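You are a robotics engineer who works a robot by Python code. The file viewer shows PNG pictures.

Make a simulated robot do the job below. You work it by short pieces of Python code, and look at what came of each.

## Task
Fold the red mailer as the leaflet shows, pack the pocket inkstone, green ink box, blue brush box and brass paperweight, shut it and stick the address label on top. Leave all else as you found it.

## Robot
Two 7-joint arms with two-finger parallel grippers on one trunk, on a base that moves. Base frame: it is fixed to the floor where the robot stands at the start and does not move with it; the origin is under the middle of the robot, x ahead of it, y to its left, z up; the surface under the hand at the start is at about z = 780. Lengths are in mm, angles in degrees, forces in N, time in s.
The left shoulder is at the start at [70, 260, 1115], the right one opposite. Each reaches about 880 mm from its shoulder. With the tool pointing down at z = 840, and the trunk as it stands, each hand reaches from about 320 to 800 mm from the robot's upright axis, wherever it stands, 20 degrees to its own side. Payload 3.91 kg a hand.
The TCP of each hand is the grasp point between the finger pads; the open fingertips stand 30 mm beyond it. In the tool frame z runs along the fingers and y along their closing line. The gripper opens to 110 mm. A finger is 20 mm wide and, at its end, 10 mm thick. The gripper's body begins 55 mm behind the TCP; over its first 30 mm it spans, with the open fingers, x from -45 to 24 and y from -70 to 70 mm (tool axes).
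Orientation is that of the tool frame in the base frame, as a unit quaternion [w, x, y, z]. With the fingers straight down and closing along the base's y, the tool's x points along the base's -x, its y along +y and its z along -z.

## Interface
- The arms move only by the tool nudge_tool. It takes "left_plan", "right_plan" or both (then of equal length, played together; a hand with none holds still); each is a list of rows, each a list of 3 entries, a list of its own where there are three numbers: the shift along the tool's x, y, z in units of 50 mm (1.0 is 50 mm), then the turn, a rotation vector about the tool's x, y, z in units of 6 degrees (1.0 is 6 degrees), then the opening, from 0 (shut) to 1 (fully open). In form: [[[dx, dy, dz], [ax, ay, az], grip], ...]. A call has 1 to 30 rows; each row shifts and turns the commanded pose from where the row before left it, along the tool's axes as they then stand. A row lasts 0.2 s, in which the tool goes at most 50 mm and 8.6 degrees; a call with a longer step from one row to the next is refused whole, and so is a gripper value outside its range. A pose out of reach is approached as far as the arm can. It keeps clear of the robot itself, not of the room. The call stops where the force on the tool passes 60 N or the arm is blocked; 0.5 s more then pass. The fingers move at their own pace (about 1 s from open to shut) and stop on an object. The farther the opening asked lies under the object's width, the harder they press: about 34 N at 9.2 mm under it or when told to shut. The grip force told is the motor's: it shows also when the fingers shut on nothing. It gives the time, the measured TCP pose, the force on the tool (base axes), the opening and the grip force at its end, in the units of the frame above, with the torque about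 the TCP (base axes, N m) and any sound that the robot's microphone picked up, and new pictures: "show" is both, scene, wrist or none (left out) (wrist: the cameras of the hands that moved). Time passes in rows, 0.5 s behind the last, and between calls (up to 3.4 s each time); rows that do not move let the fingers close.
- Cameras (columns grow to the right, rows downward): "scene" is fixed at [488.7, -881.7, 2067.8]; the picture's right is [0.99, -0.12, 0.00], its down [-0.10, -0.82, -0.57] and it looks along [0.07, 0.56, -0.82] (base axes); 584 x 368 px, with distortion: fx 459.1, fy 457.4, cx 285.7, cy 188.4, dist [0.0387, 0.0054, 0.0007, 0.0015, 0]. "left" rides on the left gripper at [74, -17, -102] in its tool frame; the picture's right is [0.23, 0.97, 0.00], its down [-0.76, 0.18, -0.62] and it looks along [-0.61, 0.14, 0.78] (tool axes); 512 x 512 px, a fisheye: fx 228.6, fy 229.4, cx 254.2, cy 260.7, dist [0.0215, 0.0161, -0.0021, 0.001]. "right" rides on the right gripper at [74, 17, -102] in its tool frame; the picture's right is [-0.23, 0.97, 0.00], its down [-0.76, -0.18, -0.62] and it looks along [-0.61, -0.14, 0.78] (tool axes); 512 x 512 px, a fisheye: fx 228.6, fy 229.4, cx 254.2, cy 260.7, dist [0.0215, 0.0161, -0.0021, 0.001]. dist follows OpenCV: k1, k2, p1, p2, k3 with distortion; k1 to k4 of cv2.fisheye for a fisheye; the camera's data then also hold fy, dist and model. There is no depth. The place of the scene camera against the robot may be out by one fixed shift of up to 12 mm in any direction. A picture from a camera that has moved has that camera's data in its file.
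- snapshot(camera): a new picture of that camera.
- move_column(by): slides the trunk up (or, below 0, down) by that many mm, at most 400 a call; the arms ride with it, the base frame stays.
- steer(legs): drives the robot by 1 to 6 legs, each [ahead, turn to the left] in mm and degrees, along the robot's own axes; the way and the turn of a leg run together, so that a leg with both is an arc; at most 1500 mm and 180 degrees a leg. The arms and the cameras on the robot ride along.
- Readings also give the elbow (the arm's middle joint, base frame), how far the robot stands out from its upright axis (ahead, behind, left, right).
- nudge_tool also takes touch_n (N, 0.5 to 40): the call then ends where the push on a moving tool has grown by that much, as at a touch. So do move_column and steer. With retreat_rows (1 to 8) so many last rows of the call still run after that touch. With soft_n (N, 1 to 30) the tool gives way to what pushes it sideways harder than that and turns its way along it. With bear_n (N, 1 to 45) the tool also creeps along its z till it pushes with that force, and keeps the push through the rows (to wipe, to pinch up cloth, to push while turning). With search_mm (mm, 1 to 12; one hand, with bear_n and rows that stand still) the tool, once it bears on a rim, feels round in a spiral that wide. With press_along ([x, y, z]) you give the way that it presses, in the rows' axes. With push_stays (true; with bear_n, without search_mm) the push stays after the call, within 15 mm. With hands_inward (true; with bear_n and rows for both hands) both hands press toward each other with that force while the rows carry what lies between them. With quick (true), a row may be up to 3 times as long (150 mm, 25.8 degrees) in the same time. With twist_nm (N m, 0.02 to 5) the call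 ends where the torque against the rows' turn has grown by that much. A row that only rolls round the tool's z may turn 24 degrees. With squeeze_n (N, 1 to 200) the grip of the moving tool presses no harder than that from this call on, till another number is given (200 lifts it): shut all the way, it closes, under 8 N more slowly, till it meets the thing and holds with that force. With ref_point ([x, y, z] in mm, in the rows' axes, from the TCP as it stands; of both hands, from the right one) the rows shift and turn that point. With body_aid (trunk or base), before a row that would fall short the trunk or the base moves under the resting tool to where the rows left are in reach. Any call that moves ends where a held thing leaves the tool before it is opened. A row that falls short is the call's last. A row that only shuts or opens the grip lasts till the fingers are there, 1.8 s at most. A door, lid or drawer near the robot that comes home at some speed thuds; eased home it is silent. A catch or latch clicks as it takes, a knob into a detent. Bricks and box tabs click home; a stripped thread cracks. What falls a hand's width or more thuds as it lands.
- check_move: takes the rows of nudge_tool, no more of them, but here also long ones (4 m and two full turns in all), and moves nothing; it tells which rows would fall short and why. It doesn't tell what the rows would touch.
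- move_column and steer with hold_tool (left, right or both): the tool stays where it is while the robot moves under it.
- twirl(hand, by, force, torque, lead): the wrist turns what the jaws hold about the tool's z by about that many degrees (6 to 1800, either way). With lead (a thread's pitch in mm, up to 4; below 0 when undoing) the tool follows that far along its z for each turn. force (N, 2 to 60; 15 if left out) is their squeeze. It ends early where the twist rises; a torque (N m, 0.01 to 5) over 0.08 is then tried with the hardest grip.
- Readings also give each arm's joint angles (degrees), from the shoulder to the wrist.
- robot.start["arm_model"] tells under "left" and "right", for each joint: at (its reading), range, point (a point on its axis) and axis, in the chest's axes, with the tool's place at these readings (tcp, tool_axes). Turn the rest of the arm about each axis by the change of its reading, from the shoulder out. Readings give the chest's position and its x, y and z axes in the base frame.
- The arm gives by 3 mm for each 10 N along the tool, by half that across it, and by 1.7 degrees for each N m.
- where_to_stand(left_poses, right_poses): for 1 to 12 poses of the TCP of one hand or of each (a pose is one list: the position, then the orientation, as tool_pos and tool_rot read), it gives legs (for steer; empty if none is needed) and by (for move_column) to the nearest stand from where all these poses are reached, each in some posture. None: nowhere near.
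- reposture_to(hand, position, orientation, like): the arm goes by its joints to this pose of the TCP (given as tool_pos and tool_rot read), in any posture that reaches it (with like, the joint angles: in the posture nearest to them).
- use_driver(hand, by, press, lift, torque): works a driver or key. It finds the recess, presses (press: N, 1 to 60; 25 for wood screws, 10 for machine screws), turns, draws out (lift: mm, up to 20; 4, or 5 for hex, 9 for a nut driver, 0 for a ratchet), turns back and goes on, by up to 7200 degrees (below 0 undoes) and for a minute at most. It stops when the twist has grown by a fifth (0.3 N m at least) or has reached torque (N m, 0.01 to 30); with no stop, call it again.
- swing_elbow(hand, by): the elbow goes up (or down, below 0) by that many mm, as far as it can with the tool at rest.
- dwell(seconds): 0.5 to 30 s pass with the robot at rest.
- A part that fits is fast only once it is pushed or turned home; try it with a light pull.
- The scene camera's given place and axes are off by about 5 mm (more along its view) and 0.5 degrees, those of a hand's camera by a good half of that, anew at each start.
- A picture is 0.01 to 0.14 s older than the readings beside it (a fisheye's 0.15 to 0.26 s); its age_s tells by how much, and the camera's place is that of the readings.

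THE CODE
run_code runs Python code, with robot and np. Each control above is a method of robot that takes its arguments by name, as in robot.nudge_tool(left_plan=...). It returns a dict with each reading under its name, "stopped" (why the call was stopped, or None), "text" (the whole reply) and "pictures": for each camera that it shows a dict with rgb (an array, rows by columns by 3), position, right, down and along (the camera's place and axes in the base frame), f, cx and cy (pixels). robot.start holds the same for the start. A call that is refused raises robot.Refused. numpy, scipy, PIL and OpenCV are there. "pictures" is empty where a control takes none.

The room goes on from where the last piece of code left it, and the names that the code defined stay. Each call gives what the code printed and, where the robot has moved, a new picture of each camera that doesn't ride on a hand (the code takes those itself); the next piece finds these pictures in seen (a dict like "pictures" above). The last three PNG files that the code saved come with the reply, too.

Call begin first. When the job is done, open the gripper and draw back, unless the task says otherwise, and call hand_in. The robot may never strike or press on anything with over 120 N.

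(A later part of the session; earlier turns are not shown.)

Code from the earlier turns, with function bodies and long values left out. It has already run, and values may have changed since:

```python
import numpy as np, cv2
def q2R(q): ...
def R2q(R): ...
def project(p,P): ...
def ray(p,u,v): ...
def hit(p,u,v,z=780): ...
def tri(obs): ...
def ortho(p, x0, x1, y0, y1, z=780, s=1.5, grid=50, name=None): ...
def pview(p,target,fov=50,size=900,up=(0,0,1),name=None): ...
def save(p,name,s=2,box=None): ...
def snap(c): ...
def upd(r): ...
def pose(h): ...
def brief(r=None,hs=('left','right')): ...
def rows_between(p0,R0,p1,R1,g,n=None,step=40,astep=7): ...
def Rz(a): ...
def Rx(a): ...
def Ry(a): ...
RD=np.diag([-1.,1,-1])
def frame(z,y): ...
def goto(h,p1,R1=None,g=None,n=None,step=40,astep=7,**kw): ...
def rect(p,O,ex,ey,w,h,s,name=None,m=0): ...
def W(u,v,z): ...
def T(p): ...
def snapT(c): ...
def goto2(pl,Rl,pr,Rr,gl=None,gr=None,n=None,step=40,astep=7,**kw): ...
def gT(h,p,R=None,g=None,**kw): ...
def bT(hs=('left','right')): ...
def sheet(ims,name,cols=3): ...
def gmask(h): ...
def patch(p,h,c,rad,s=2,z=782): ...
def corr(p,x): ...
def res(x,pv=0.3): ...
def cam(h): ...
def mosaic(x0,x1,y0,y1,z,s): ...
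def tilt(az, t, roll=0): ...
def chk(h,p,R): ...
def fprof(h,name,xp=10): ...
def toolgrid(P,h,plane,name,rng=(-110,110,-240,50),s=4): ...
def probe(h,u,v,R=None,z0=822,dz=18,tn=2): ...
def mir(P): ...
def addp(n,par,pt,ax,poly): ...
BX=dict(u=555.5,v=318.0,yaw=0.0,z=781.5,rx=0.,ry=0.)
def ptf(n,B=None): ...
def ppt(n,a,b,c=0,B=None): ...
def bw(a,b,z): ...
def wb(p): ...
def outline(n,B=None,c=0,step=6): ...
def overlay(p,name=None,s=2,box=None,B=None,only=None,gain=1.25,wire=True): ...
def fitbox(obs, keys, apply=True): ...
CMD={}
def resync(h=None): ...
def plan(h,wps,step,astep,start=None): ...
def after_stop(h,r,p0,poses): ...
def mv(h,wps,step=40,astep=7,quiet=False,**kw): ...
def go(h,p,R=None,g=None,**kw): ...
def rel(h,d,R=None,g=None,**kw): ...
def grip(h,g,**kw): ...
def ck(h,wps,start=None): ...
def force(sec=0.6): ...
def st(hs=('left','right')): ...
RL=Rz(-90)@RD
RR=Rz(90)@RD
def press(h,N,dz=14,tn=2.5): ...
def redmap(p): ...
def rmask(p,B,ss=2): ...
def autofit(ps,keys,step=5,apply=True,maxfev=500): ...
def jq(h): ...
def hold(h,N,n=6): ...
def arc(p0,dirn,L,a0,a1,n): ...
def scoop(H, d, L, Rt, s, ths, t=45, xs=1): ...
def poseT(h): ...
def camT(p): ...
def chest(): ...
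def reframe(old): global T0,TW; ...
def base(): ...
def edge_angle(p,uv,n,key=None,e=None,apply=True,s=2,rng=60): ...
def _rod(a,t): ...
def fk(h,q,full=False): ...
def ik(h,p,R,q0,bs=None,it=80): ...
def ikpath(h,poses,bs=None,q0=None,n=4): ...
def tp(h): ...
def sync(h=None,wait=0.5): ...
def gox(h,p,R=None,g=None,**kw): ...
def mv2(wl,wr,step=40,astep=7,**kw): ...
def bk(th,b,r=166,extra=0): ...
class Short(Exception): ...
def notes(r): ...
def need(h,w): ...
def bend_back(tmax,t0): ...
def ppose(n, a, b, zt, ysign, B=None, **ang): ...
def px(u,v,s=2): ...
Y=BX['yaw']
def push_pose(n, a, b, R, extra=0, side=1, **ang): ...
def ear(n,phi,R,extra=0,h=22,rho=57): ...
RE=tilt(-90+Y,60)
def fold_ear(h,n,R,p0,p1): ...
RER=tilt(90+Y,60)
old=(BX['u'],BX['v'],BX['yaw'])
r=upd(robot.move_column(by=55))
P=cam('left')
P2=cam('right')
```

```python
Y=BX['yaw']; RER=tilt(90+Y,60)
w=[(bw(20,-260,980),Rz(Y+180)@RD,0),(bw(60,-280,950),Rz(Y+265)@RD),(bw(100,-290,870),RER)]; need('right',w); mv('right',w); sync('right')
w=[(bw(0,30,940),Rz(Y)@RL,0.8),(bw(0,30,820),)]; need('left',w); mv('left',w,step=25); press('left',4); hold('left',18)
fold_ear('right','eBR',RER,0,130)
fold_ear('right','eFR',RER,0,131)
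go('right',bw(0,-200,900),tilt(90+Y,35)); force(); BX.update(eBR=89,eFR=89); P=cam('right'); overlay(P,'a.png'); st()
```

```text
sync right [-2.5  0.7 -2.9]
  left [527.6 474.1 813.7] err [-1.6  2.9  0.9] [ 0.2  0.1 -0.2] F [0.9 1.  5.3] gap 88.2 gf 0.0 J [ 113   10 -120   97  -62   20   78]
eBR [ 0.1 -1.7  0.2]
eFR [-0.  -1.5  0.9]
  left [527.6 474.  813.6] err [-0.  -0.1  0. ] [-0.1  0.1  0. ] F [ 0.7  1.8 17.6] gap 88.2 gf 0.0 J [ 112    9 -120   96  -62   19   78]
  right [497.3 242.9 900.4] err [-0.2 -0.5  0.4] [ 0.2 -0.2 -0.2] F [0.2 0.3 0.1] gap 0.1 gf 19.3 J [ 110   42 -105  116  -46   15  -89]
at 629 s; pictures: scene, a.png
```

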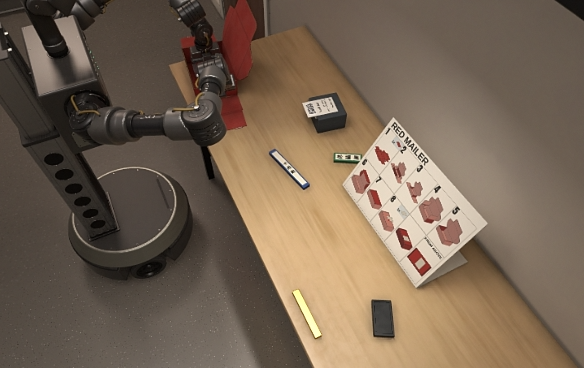

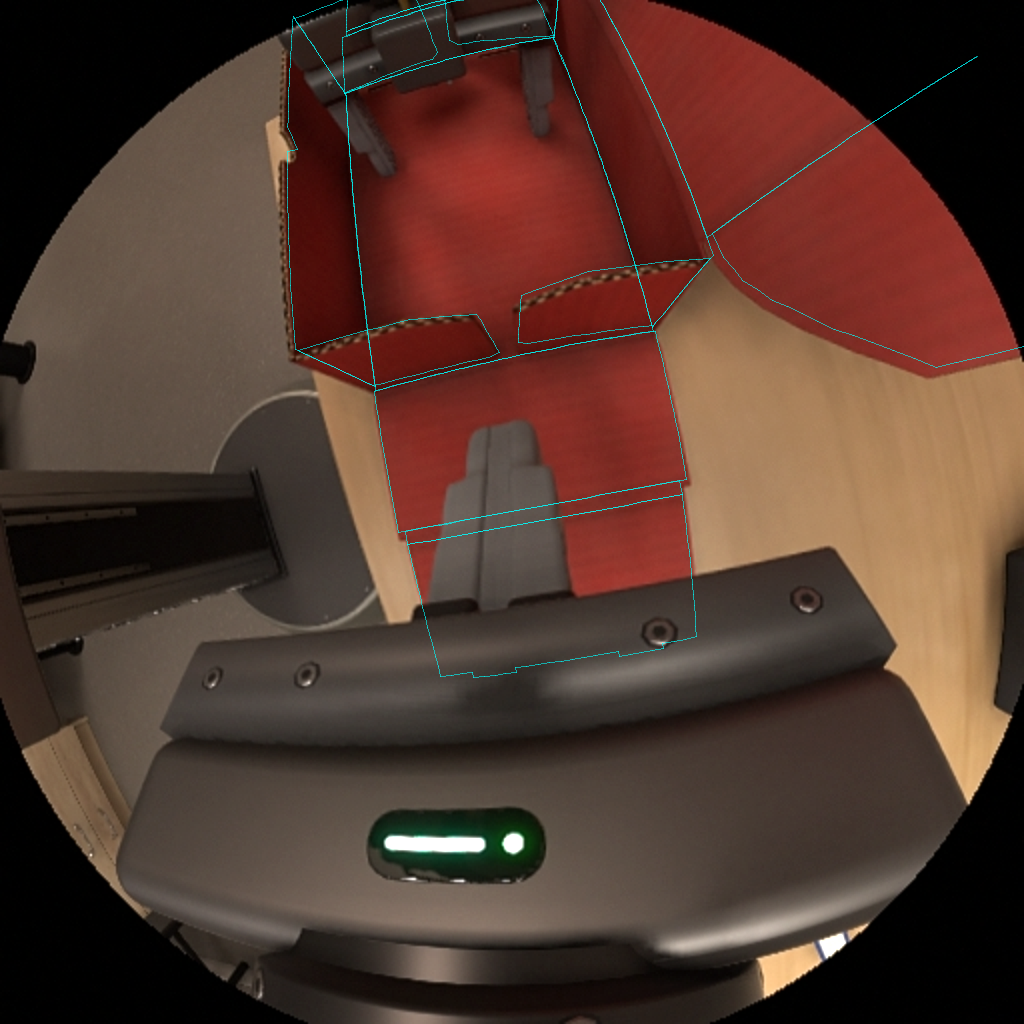

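```python
fitbox([(P,px(291,358),'F',-159.5,-122.5),(P,px(711,259),'B',160,-122.5),(P,px(399,539),'SR',-80,-207,1.5),(P,px(689,485),'SR',80,-207,1.5),(P,px(515,311),'eBR',142,-197),(P,px(474,316),'eFR',-141.5,-197),(P,px(375,391),'floor',-80,-125),(P,px(928,379),'dR',229,-186)],['u','v','yaw','F','B','eBR','eFR','lid'])
Y=BX['yaw']; RV=Rz(Y+270)@RD
hold('left',22)
gox('right',bw(0,-314,860),RV); go('right',bw(0,-314,817),step=12); press('right',1.5,tn=2); rel('right',[0,0,0.5])
r=mv('right',[(CMD['right'][0],None,None,8)],bear_n=4,press_along=[1,0,0],push_stays=True); resync('right'); force(); st(); print(wb(CMD['right'][0]))
dR=Rz(Y)@np.array([0,1.,0])
r=mv('right',arc(CMD['right'][0],dR,168,0,8,14),bear_n=4,press_along=[1,0,0],push_stays=True); resync('right'); force(); st(['right']); print(wb(CMD['right'][0]))
BX['SR']=8; overlay(cam('right'),'a.png')
```

```text
{'u': 525.5, 'v': 439.0, 'yaw': -8.1, 'F': 87.0, 'B': 84.7, 'eBR': 87.5, 'eFR': 90.0, 'lid': -18.8} res [ 0.7 -0.9 -1.4  1.2 -0.1 -1.  -0.1 -0.2  1.4 -0.4 -0.8  0.1  0.3  2.   0.  -0.3]
  right [481.  127.5 810.3] err [-0.4 -0.6  1. ] [-0.1 -0.1  0. ] F [-0.3 -1.4  3.7] gap 0.1 gf 18.9 J [ 114   33 -121  114  -66   11  -93]
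  left [527.6 474.  813.5] err [0. 0. 0.] [0. 0. 0.] F [ 0.5  2.2 22. ] gap 88.2 gf 0.2 J [ 112    9 -120   96  -62   19   78]
  right [483.5 136.8 811.3] err [0.9 2.2 1.3] [0. 0. 0.] F [ 0.2 -0.4  0.6] gap 0.1 gf 19.5 J [ 113   31 -120  114  -66   11  -92]
[   0.25149179 -307.42211524  810.        ]
  right [485.2 155.2 832.4] err [-1.  -0.2 -0.8] [0. 0. 0.] F [-0.1  0.  -0.1] gap 0.1 gf 18.9 J [ 115   29 -118  113  -68   14  -90]
[   0.92783076 -286.30428946  833.2       ]
at 648 s; pictures: scene, a.png
```

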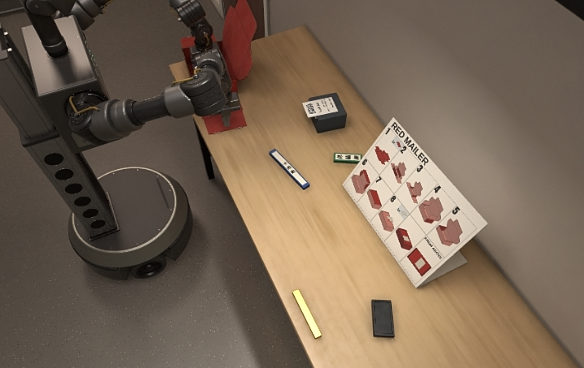

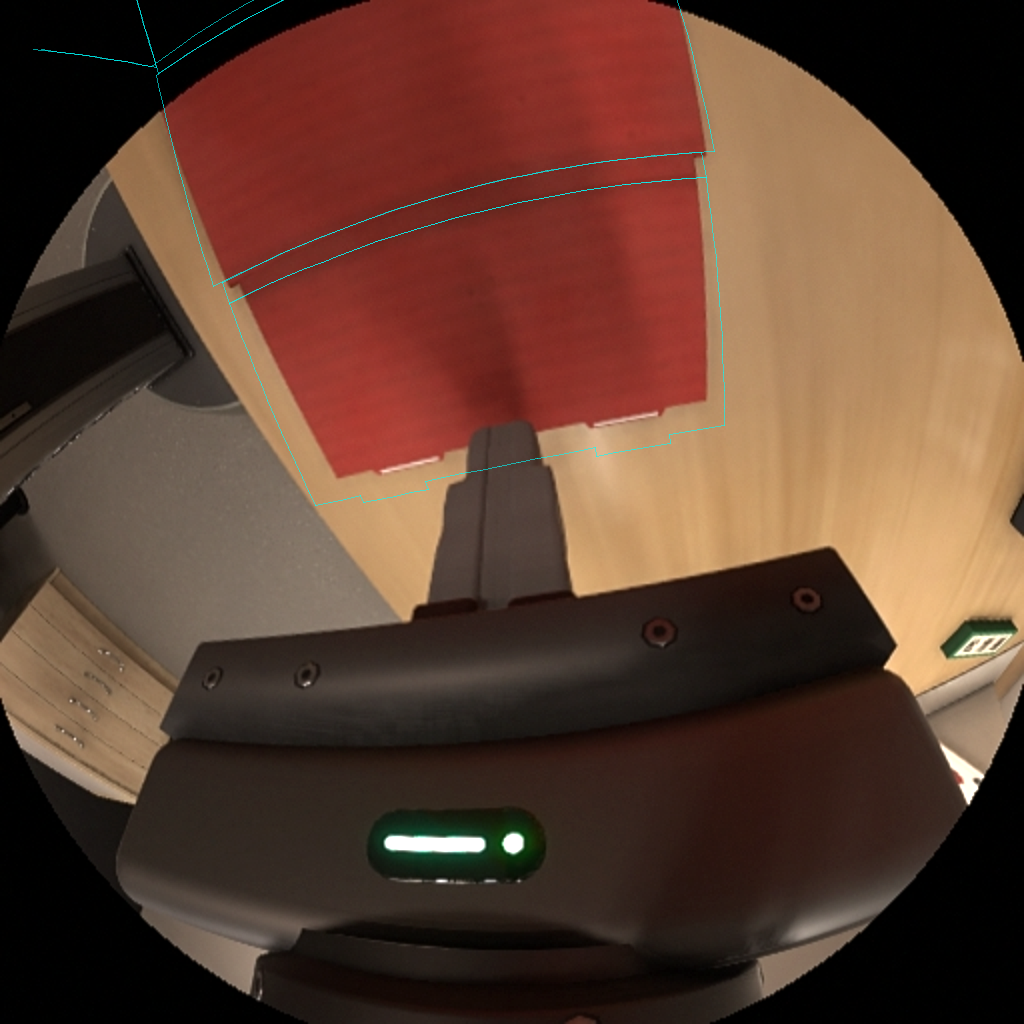

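```python
BX['SR']=0
go('right',bw(0,-312,835),RV); sync('right'); P=cam('right'); autofit([P],['u','v','yaw'],step=2,apply=False)
go('right',bw(0,-309,816),RV,step=10); rel('right',[0,0,-10],step=1,touch_n=1.5,quiet=True); F=force(); print(np.round(F['right'],1),tp('right')[0])
rel('right',[0,0,0.3*max(F['right'][2],0)+0.7]); F=force(); print(np.round(F['right'],1),tp('right')[0])
r=mv('right',[(CMD['right'][0],None,None,10)],bear_n=4,press_along=[1,0,0],push_stays=True); resync('right'); F=force(); st(); print(wb(tp('right')[0]))
overlay(cam('right'),'a.png')
```

```text
fit {'u': 525.0, 'v': 439.1, 'yaw': -7.7} cost 2643 -> 2368
[ 0.  -0.8  0.5] [480.56769608 133.73859227 810.40200437]
[-0.2  0.5  0.7] [481.68797029 133.32291895 810.71515055]
  left [527.6 473.9 813.5] err [-0.  -0.1  0. ] [0. 0. 0.] F [ 0.9  2.6 21.3] gap 88.2 gf 0.0 J [ 112    9 -120   96  -62   19   78]
  right [481.7 140.8 810.1] err [-0.2  0.2  0.1] [-0.1 -0.2 -0.1] F [-1.5 -3.3  1.2] gap 0.1 gf 18.9 J [ 113   31 -119  114  -67   11  -91]
[  -1.28146909 -301.38228847  810.50748536]
at 656 s; pictures: scene, a.png
```

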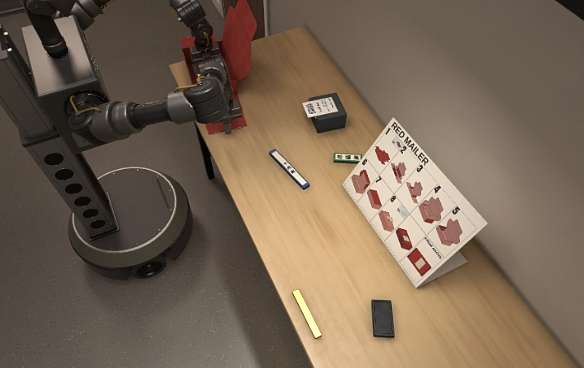

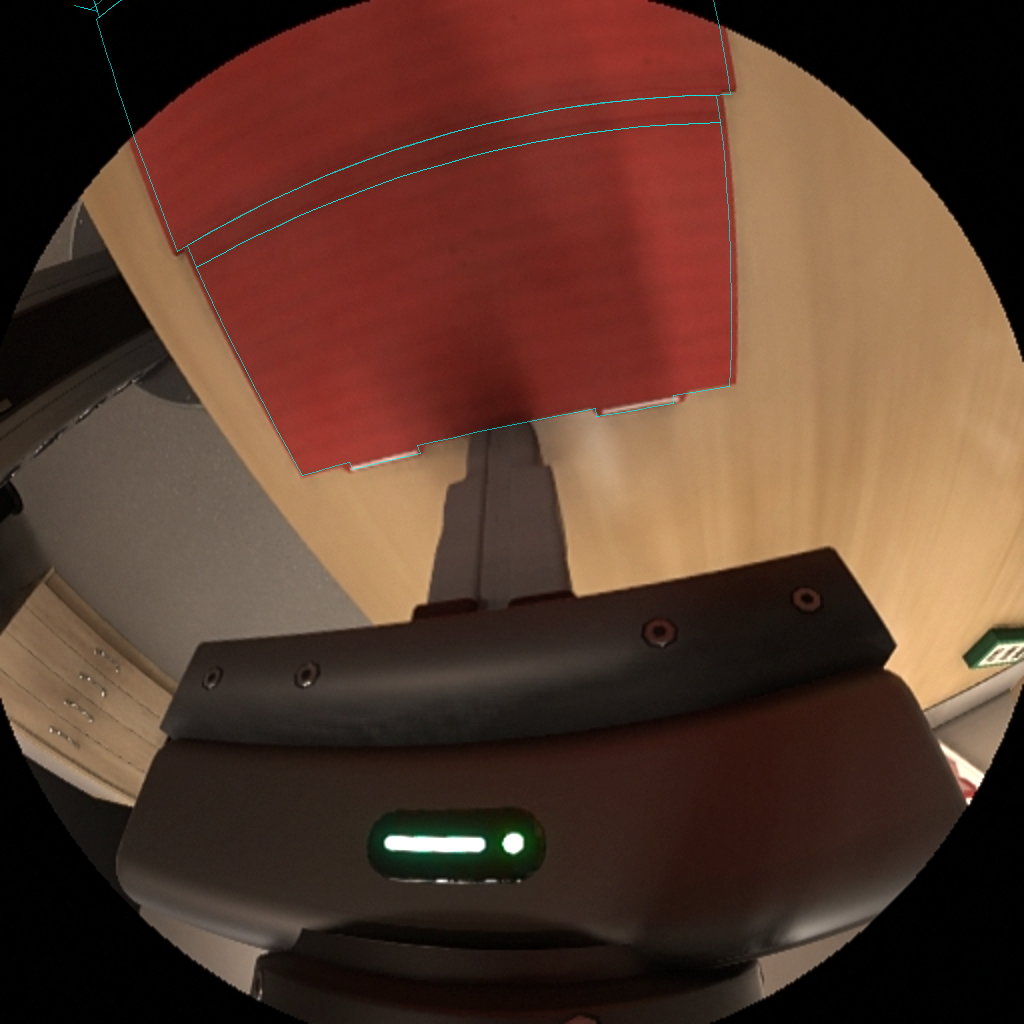

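```python
ims=[]
for a0,a1 in [(0,6),(6,15)]:
    r=mv('right',arc(CMD['right'][0],dR,168,a0,a1,12),bear_n=4,press_along=[1,0,0],push_stays=True); resync('right'); F=force(); print(np.round(F['right'],1),np.round(wb(tp('right')[0]),1))
    BX['SR']=a1; ims.append(overlay(cam('right'),s=1.4))
    if F['right'][1]>-1.5: break
sheet(ims,'a.png',2)
```

```text
[-0.5 -0.1 -0.1] [  -1.  -294.5  830.3]
at 660 s; pictures: scene, a.png
```

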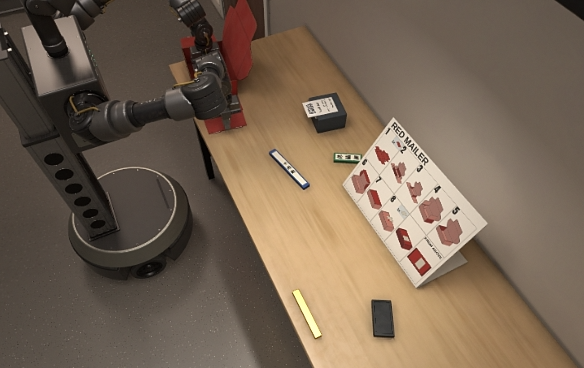

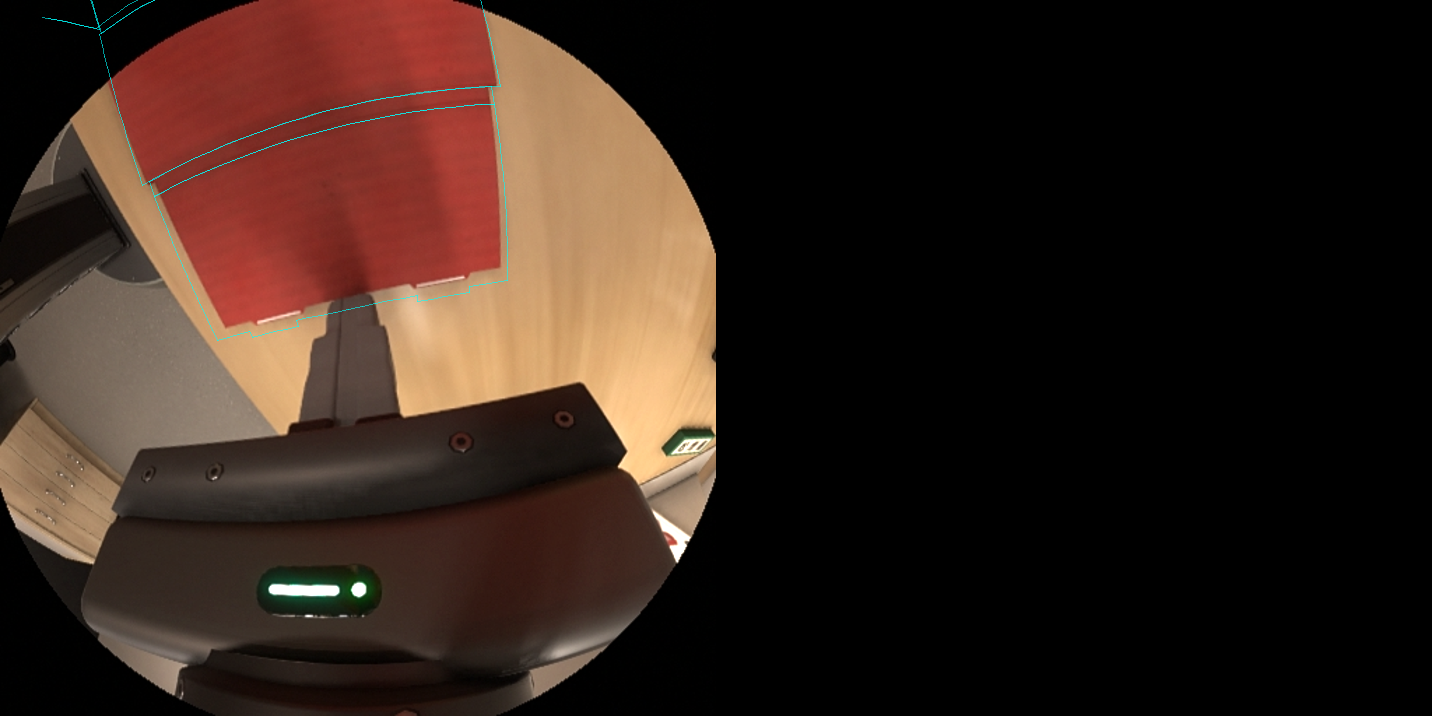

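```python
BX['SR']=0
def RP(s,t): return Rz(Y)@Rx(-s*t)@Rz(180)@RD   # jaws across the side wall, camera to the back; s=+1 left side, -1 right side; fingers point inward by t
print(np.round(RP(-1,45),2))
R4=RP(-1,4)
def tcp_for(C,R,pt): return C-R@np.array(pt,float)
C=bw(0,-299,800)
mv('right',[(bw(0,-260,880),RV),(bw(0,-245,880),R4,1.0)]); gox('right',tcp_for(C,R4,[0,55,30]),R4,step=15)
rel('right',[0,0,-12],step=6); rel('right',[0,0,-12],step=1,touch_n=1.5,quiet=True); F=force(); print(np.round(F['right'],1),tp('right')[0])
rel('right',[0,0,0.3*max(F['right'][2],0)+0.6]); F=force(); print(np.round(F['right'],1),tp('right')[0])
pa=list(map(float,R4.T@dR))
r=mv('right',[(CMD['right'][0],None,None,10)],bear_n=6,press_along=pa,push_stays=True); resync('right'); F=force(); st()
def fingertip(h,pt):
    p,R=tp(h); return np.round(wb(p+R@np.array(pt,float)),1)
print(fingertip('right',[0,55,30])); overlay(cam('right'),'a.png')
```

```text
[[ 0.99 -0.1   0.1 ]
 [-0.14 -0.7   0.7 ]
 [-0.   -0.71 -0.71]]
[0.2 0.1 0.6] [490.9051273  194.43987137 815.41546113]
[-0.1 -0.1  0.3] [490.01480824 195.51448138 815.35961154]
  left [527.5 473.8 813.5] err [-0.1 -0.2  0. ] [0. 0. 0.] F [ 0.1  2.6 21.9] gap 88.2 gf 0.1 J [ 112    9 -120   96  -62   19   78]
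  right [492.2 202.7 814.1] err [ 0.   0.1 -0.1] [0. 0. 0.] F [-0.  -5.6 -0.4] gap 109.9 gf 1.0 J [ 109   26 -112  111  -68   11    2]
[  -0.3 -291.7  782. ]
at 673 s; pictures: scene, a.png
```

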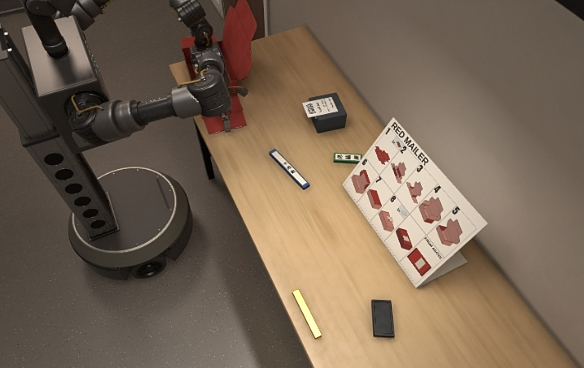

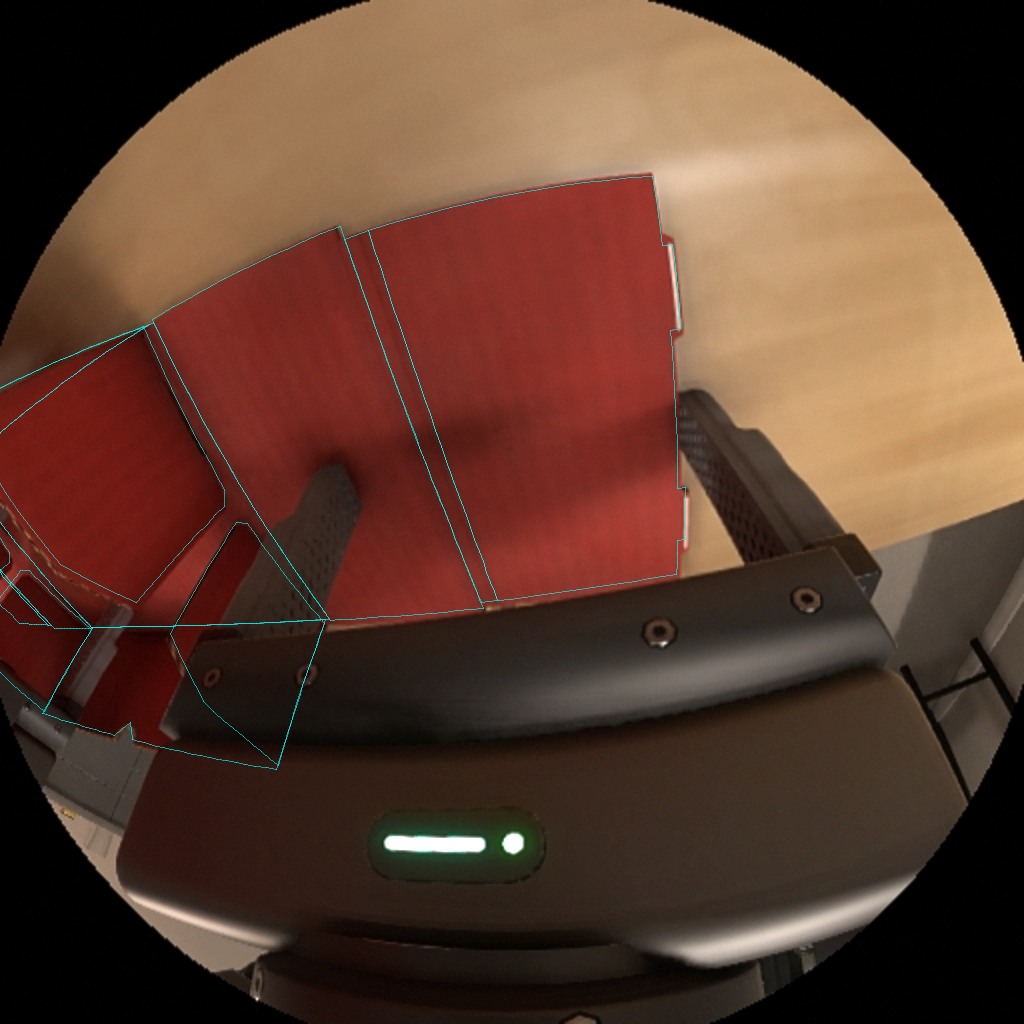

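```python
def lift_arc(a0,a1,t0,t1,n,N):
    p,R=CMD['right']; C=p+R@np.array([0,55,27.])
    w=[]
    for (c,_,_,_),t in zip(arc(C,dR,166,a0,a1,n),np.linspace(t0,t1,n+1)[1:]):
        Rr=RP(-1,t); w.append((c-Rr@np.array([0,55,27.]),Rr,None,1))
    r=mv('right',w,bear_n=N,press_along=list(map(float,R.T@dR)),push_stays=True); resync('right'); F=force(); print(np.round(F['right'],1),fingertip('right',[0,55,30])); return F
ims=[]
F=lift_arc(0,7,4,12,10,6); BX['SR']=7; ims.append(overlay(cam('right'),s=1.4))
if F['right'][1]<-2:
    F=lift_arc(7,16,12,25,10,4); BX['SR']=16; ims.append(overlay(cam('right'),s=1.4))
sheet(ims,'a.png',2)
```

```text
[-0.9 -4.8  0.2] [   0.  -289.9  802.9]
[ 0.  -2.3  0.3] [  -0.9 -282.1  829.1]
at 679 s; pictures: scene, a.png
```

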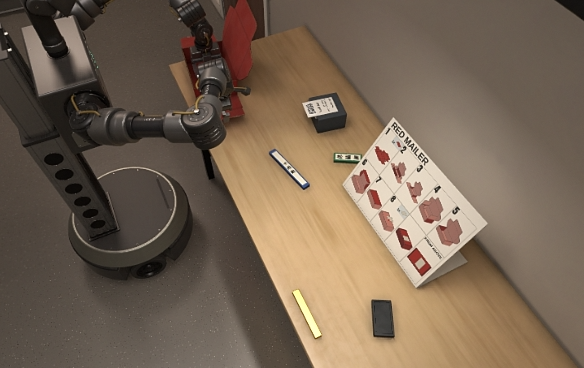

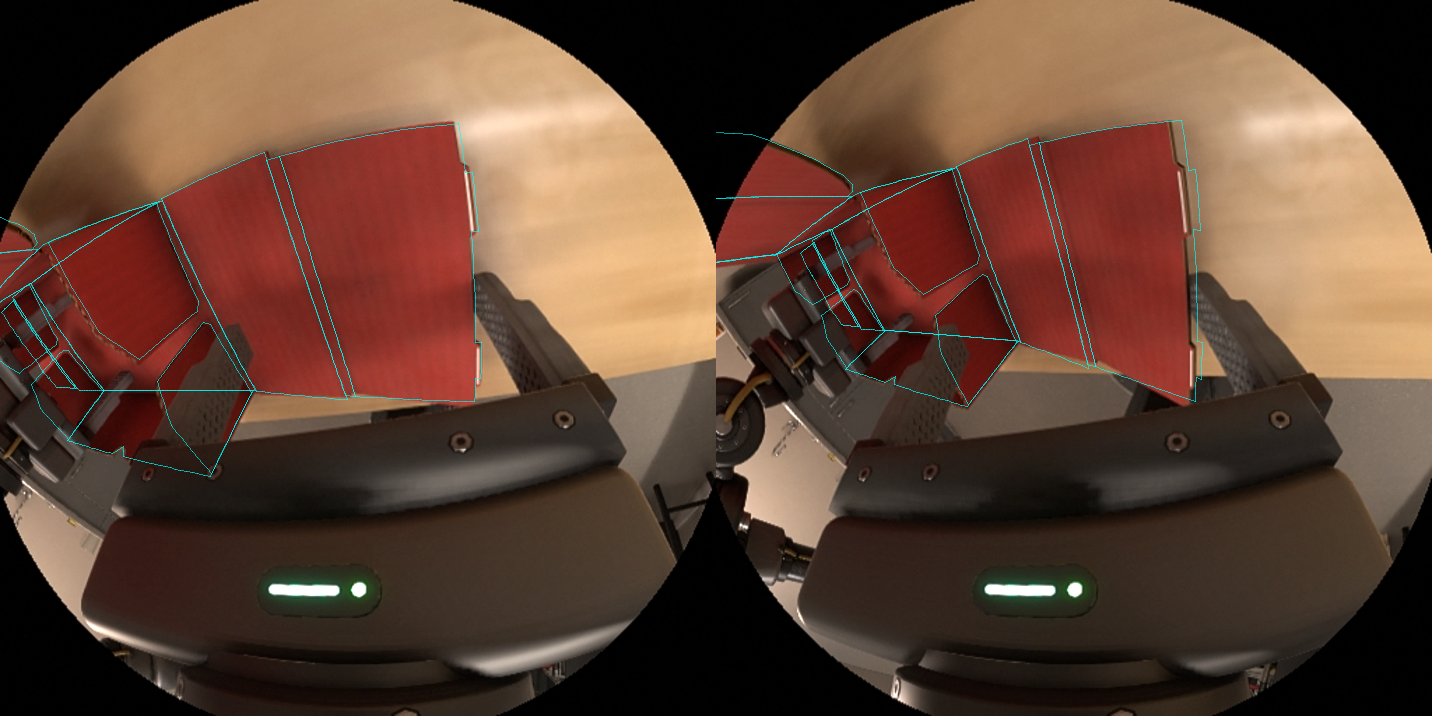

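```python
def lowpad(b,z,t,gap=110,s=-1,back=3):
    Rr=RP(s,t); return (bw(0,b,z)-Rr@np.array([0,-s*gap/2,30-back]),Rr)
sync('right',wait=0)
w=[lowpad(-125-162*np.cos(np.radians(a)),781.5+162*np.sin(np.radians(a)),t) for a,t in zip(np.linspace(20,52,12),np.linspace(28,45,12))]
need('right',w[::3]+w[-1:]); mv('right',w,step=10); F=force(); print(np.round(F['right'],1),fingertip('right',[0,55,30]))
BX.update(SR=40,spR=10,IR=10); P=cam('right'); autofit([P],['SR','spR','IR'],step=8); overlay(P,'a.png')
mv('right',w[::-1][1:],step=10); go('right',*lowpad(-310,820,40),step=12); force()
BX.update(SR=15,spR=5,IR=5); P=cam('right'); autofit([P],['SR','spR','IR'],step=8); overlay(P,'b.png')
```

```text
[ 0.3 -0.9 -0.4] [  -0.6 -221.5  906.4]
fit {'SR': 42.2, 'spR': 17.0, 'IR': 3.6} cost 2214 -> 1465
fit {'SR': 17.7, 'spR': 10.3, 'IR': -2.0} cost 2230 -> 1783
at 687 s; pictures: scene, a.png, b.png
```

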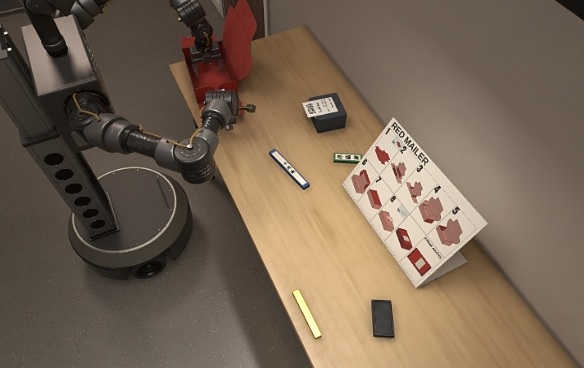

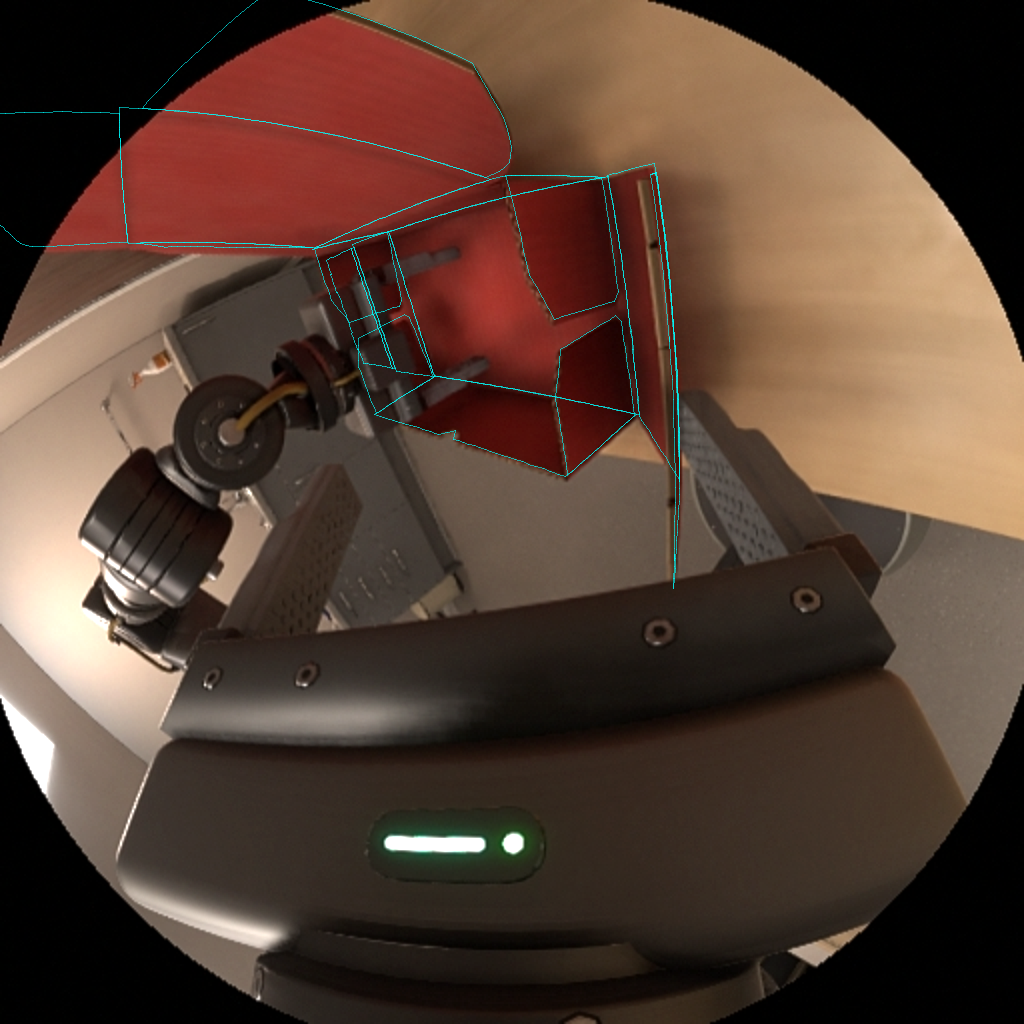

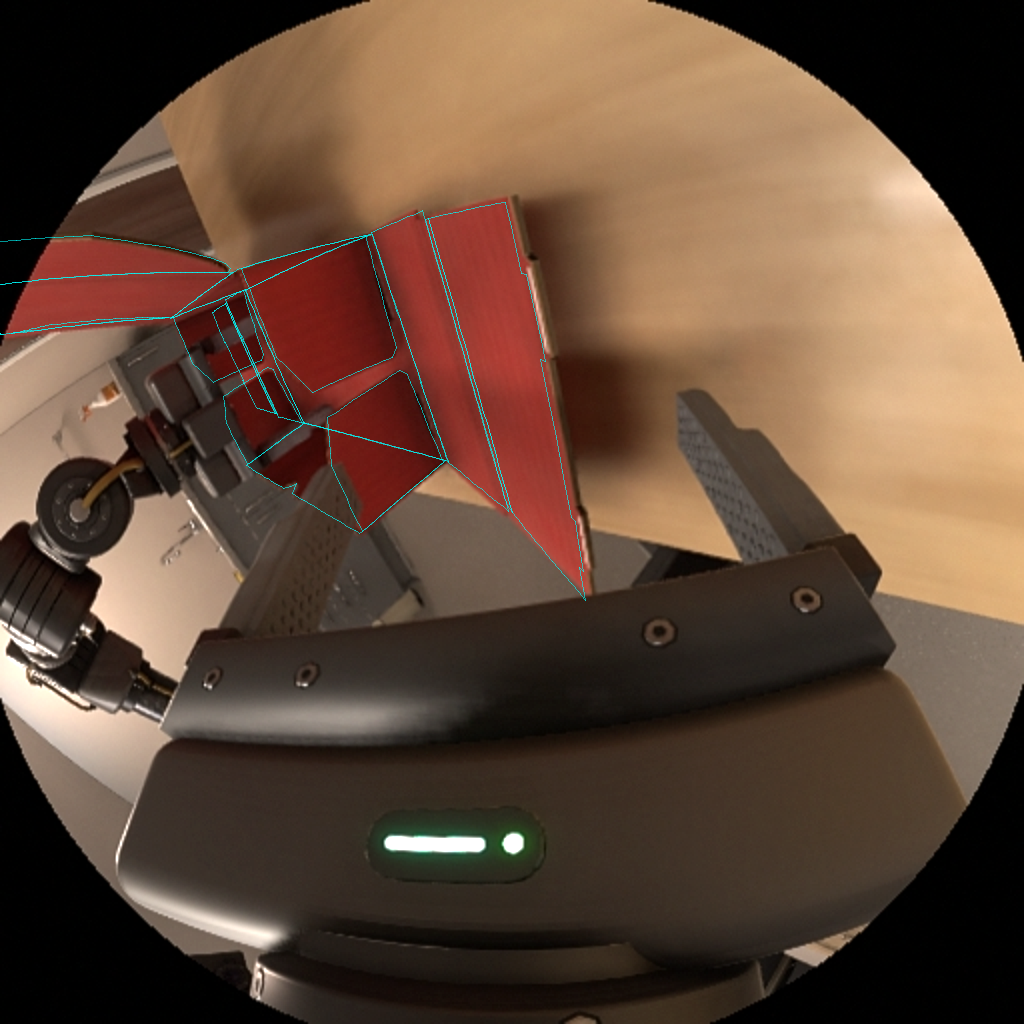

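```python
def fpose(s,U,t,gap,corner):
    # U=(beta,z above the hinge plane) of the upper finger's tip corner; corner 0: pad edge, 1: back edge
    tr=np.radians(t); zz=np.array([-np.sin(tr),-np.cos(tr)]); yy=np.array([-np.cos(tr),np.sin(tr)])
    q=np.array(U)-30*zz-(gap/2+10*corner)*yy
    return (bw(0,s*q[0],781.5+q[1]),RP(s,t),float(np.clip(gap/110,0,1)))
def flap_pt(S,psi,rho):
    c=lambda a:np.array([np.cos(np.radians(a)),np.sin(np.radians(a))])
    return np.array([125,0])+82*c(S)+7.5*c(S+psi/2)+rho*c(S+psi)+1.5*c(S+psi-90)
def side_pose(s,S,psi,t,gap=None,rho=53):
    th=S+psi; tr=np.radians(t)
    if th<90-t:
        U=flap_pt(S,psi,78.5)+(78.5-rho)*np.array([-np.sin(tr),-np.cos(tr)]); return fpose(s,U,t,gap,1)
    U=flap_pt(S,psi,rho); cn=1 if th<180-t else 0
    if abs(th-(180-t))<15: cn=0.5-(th-(180-t))/30
    if gap is None: gap=(127-(U[0]+10*cn*np.cos(tr)))/np.cos(tr)
    return fpose(s,U,t,gap,cn)
def phaseA(S0,f0):
    A=[(S,f0+(22-f0)*min(1,(S-S0)/20),45,0) for S in np.arange(S0,50,4)]
    A+=[(S,22,45,g) for S,g in zip(np.linspace(52,90,12),np.linspace(6.5,78,12))]
    return A
s=-1
A=phaseA(17,8); wA=[side_pose(s,*a) for a in A]
pre=wA[0][0]+Rz(Y)@[0,s*22,0]
need('right',[(pre+Rz(Y)@[0,s*25,20],wA[0][1]),(pre,)]+wA[::3]+[side_pose(s,90,90,35),side_pose(s,90,135,20),side_pose(s,90,180,0)])
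rel('right',Rz(Y)@[0,s*30,15]); go('right',bw(0,s*350,850),RP(s,45)); grip('right',0); gox('right',pre,wA[0][1],0,step=15)
mv('right',wA[:9],step=10); F=force(); print(np.round(F['right'],1)); BX.update(SR=A[8][0],spR=11,IR=11); overlay(cam('right'),'a.png')
mv('right',wA[9:],step=6); F=force(); print(np.round(F['right'],1)); BX.update(SR=90); overlay(cam('right'),'b.png'); st()
```

```text
[-0.6 -0.7 -0.4]
[ 0.1 -0.6  2.1]
  left [527.5 473.8 813.5] err [-0.1 -0.2  0. ] [0. 0. 0.] F [ 0.5  2.2 21.9] gap 88.4 gf 0.0 J [ 112    9 -120   96  -62   19   78]
  right [502.5 281.5 905. ] err [-0.3  1.9 -2.1] [0.1 0.2 0. ] F [ 0.1 -0.6  2.1] gap 78.2 gf 0.7 J [102  42 -96 116 -42  12   0]
at 705 s; pictures: scene, a.png, b.png
```

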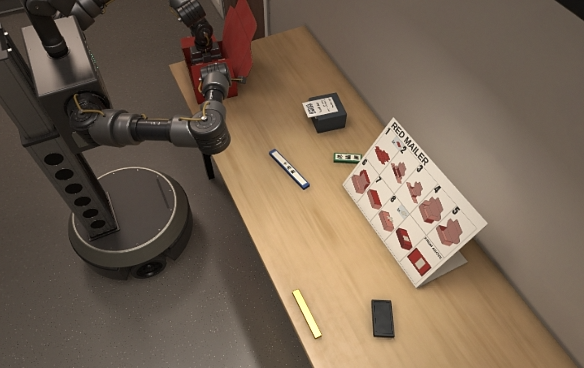

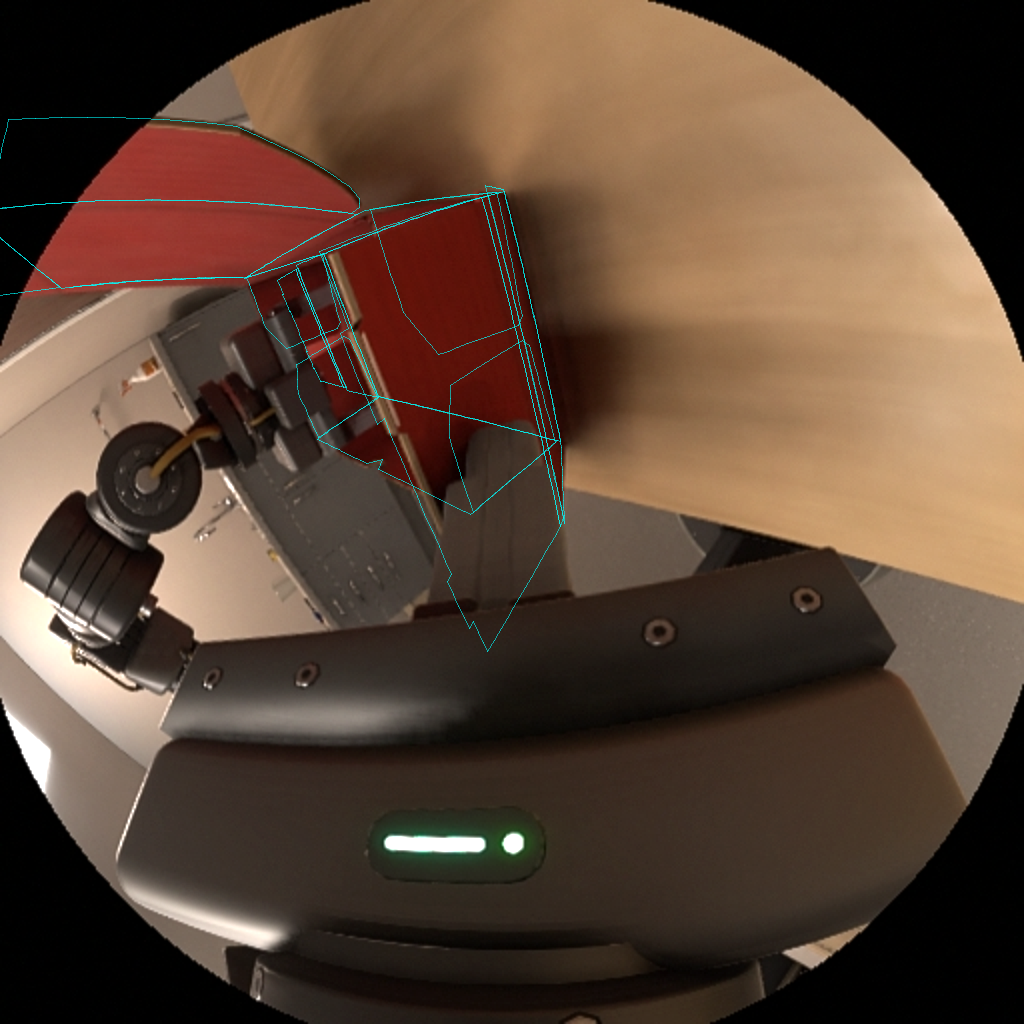

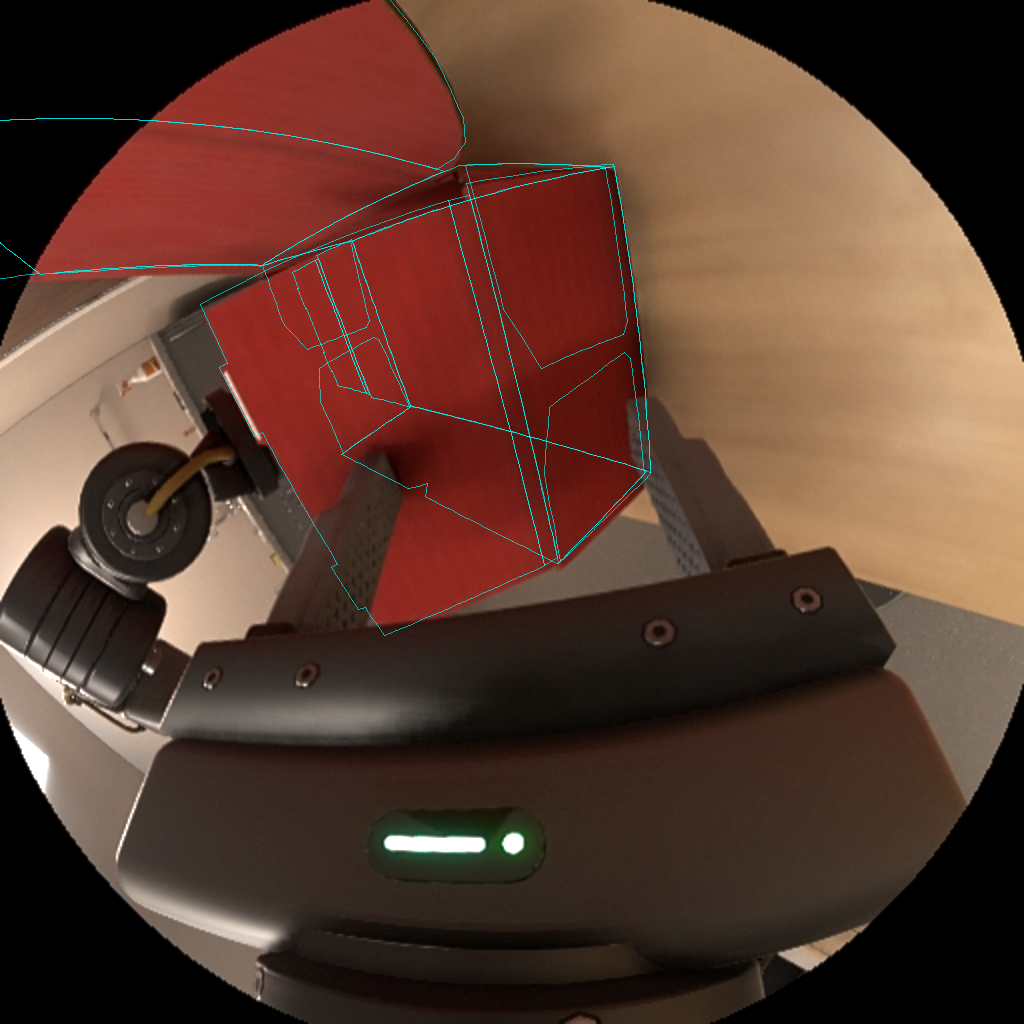

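```python
def setside(s,S,psi):
    n='L' if s>0 else 'R'; BX['S'+n]=S; BX['sp'+n]=psi/2; BX['I'+n]=psi/2
def phaseB(s): return [side_pose(s,90,p,t,78) for p,t in zip(np.linspace(26,88,13),np.linspace(45,38,13))]
def phaseC(s,p0,p1,n): return [side_pose(s,90,p,np.interp(p,[88,135,180],[38,20,0])) for p in np.linspace(p0,p1,n)]
print([round(w[2]*110,1) for w in phaseC(s,88,178,13)])
mv('right',phaseB(s),step=8); F=force(); print(np.round(F['right'],1)); setside(s,90,88); overlay(cam('right'),'a.png')
mv('right',phaseC(s,96,132,4),step=4); F=force(); print(np.round(F['right'],1)); setside(s,90,132); overlay(cam('right'),'b.png'); st()
```

```text
[76.3, 73.9, 70.8, 66.9, 62.5, 57.5, 52.0, 46.1, 39.8, 33.3, 26.6, 19.8, 12.8]
[ 0.8 -0.8  2. ]
[-1.6 -3.2  5.3]
  left [527.5 473.8 813.5] err [-0.1 -0.2  0. ] [0. 0. 0.] F [ 1.2  2.3 21.2] gap 88.4 gf 0.1 J [ 112    9 -120   96  -62   19   78]
  right [508.8 327.7 849.2] err [-0.8  0.8 -1.5] [-0.3  0.2  0. ] F [-1.6 -3.2  5.3] gap 53.1 gf 2.0 J [ 107   20 -104  105  -57   12    7]
at 712 s; pictures: scene, a.png, b.png
```

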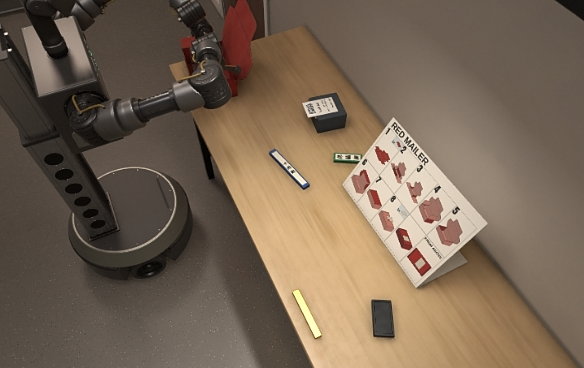

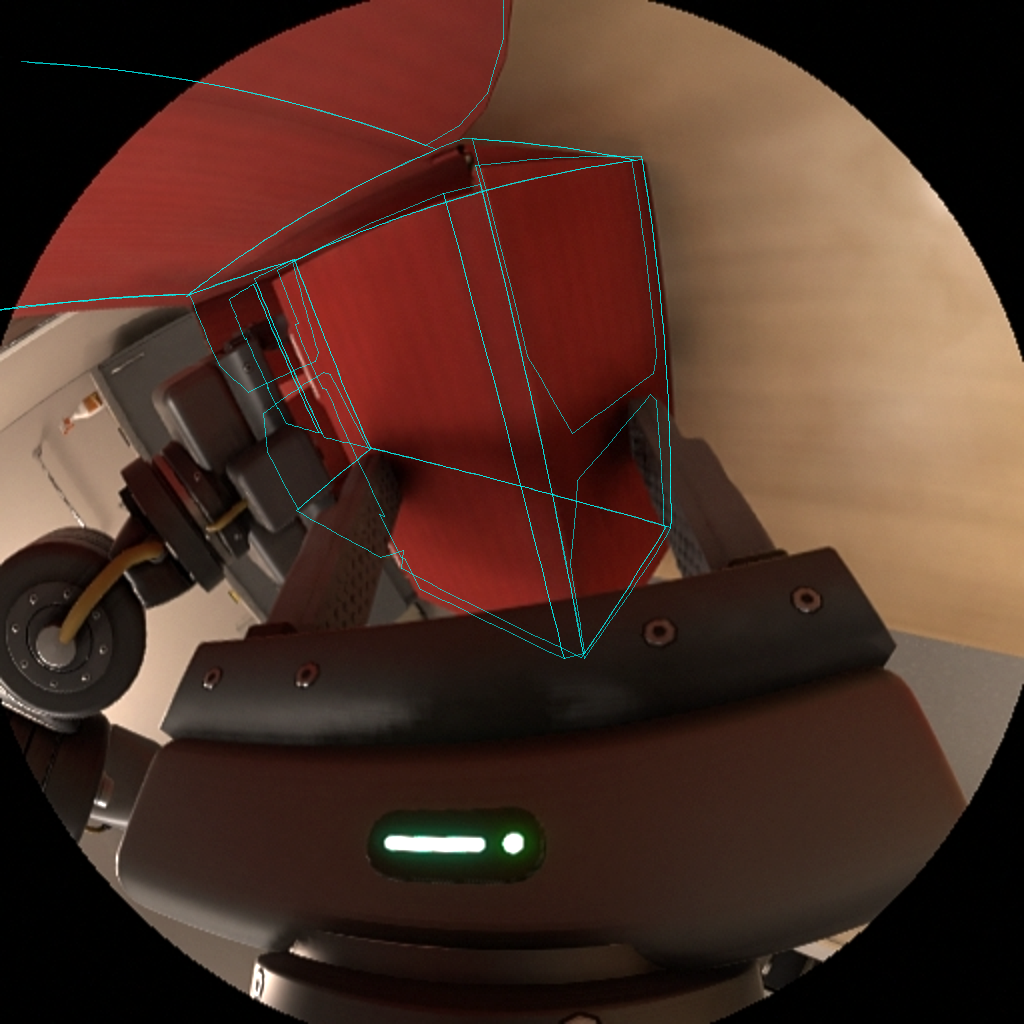

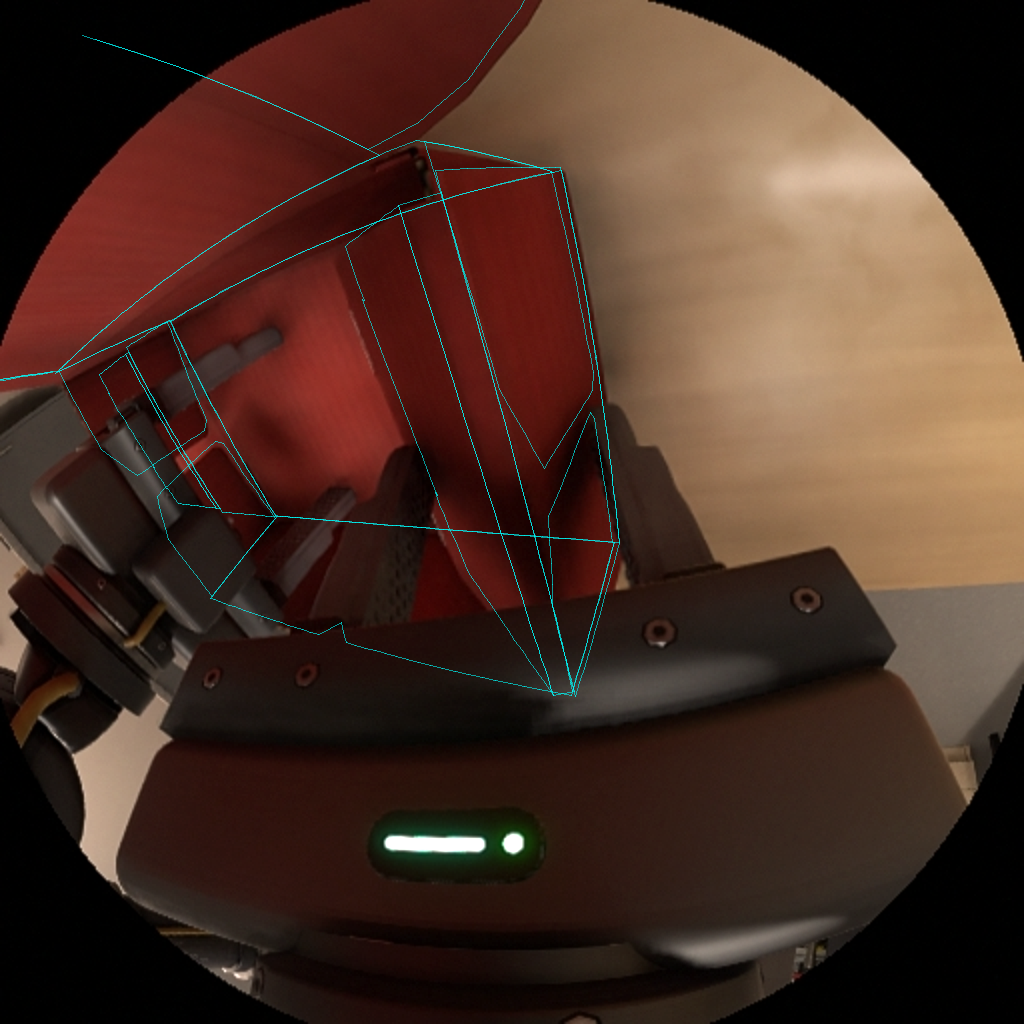

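```python
off=Rz(Y)@np.array([0,s*0.7,0])
for p in [141,150,158,165,171,177]:
    w=phaseC(s,p,p,1)[0]; r=mv('right',[(w[0]+off,w[1],w[2],3)],squeeze_n=20); F=force(); print(p,np.round(F['right'],1),r['right_finger_gap'],r['right_gripper_force'])
    if np.linalg.norm(F['right'])>18: break
setside(s,90,177); overlay(cam('right'),'a.png'); print(r['text'][:200])
```

```text
141 [ 0.7 -3.2  5.3] 45.9 1.9
150 [-2.5 -1.1  3.5] 38.9 2.3
158 [-0.1 -1.   2.9] 31.8 2.1
165 [ 1.1 -2.5  4.3] 25.6 2.4
171 [1.4 2.8 5.1] 24.1 16.0
177 [1.8 5.6 5. ] 24.0 19.8
t: 720.7
left_tool_pos: [347.5, 617.6, 813.5]
left_tool_rot: [-0.001, 0.641, 0.767, 0.0]
left_wrist_force: [0.5, 0.5, 21.3]
left_still pressing with: 22
left_moment: [-0.05, 0.3, -0.01]
left_finger_ga
at 721 s; pictures: scene, a.png
```

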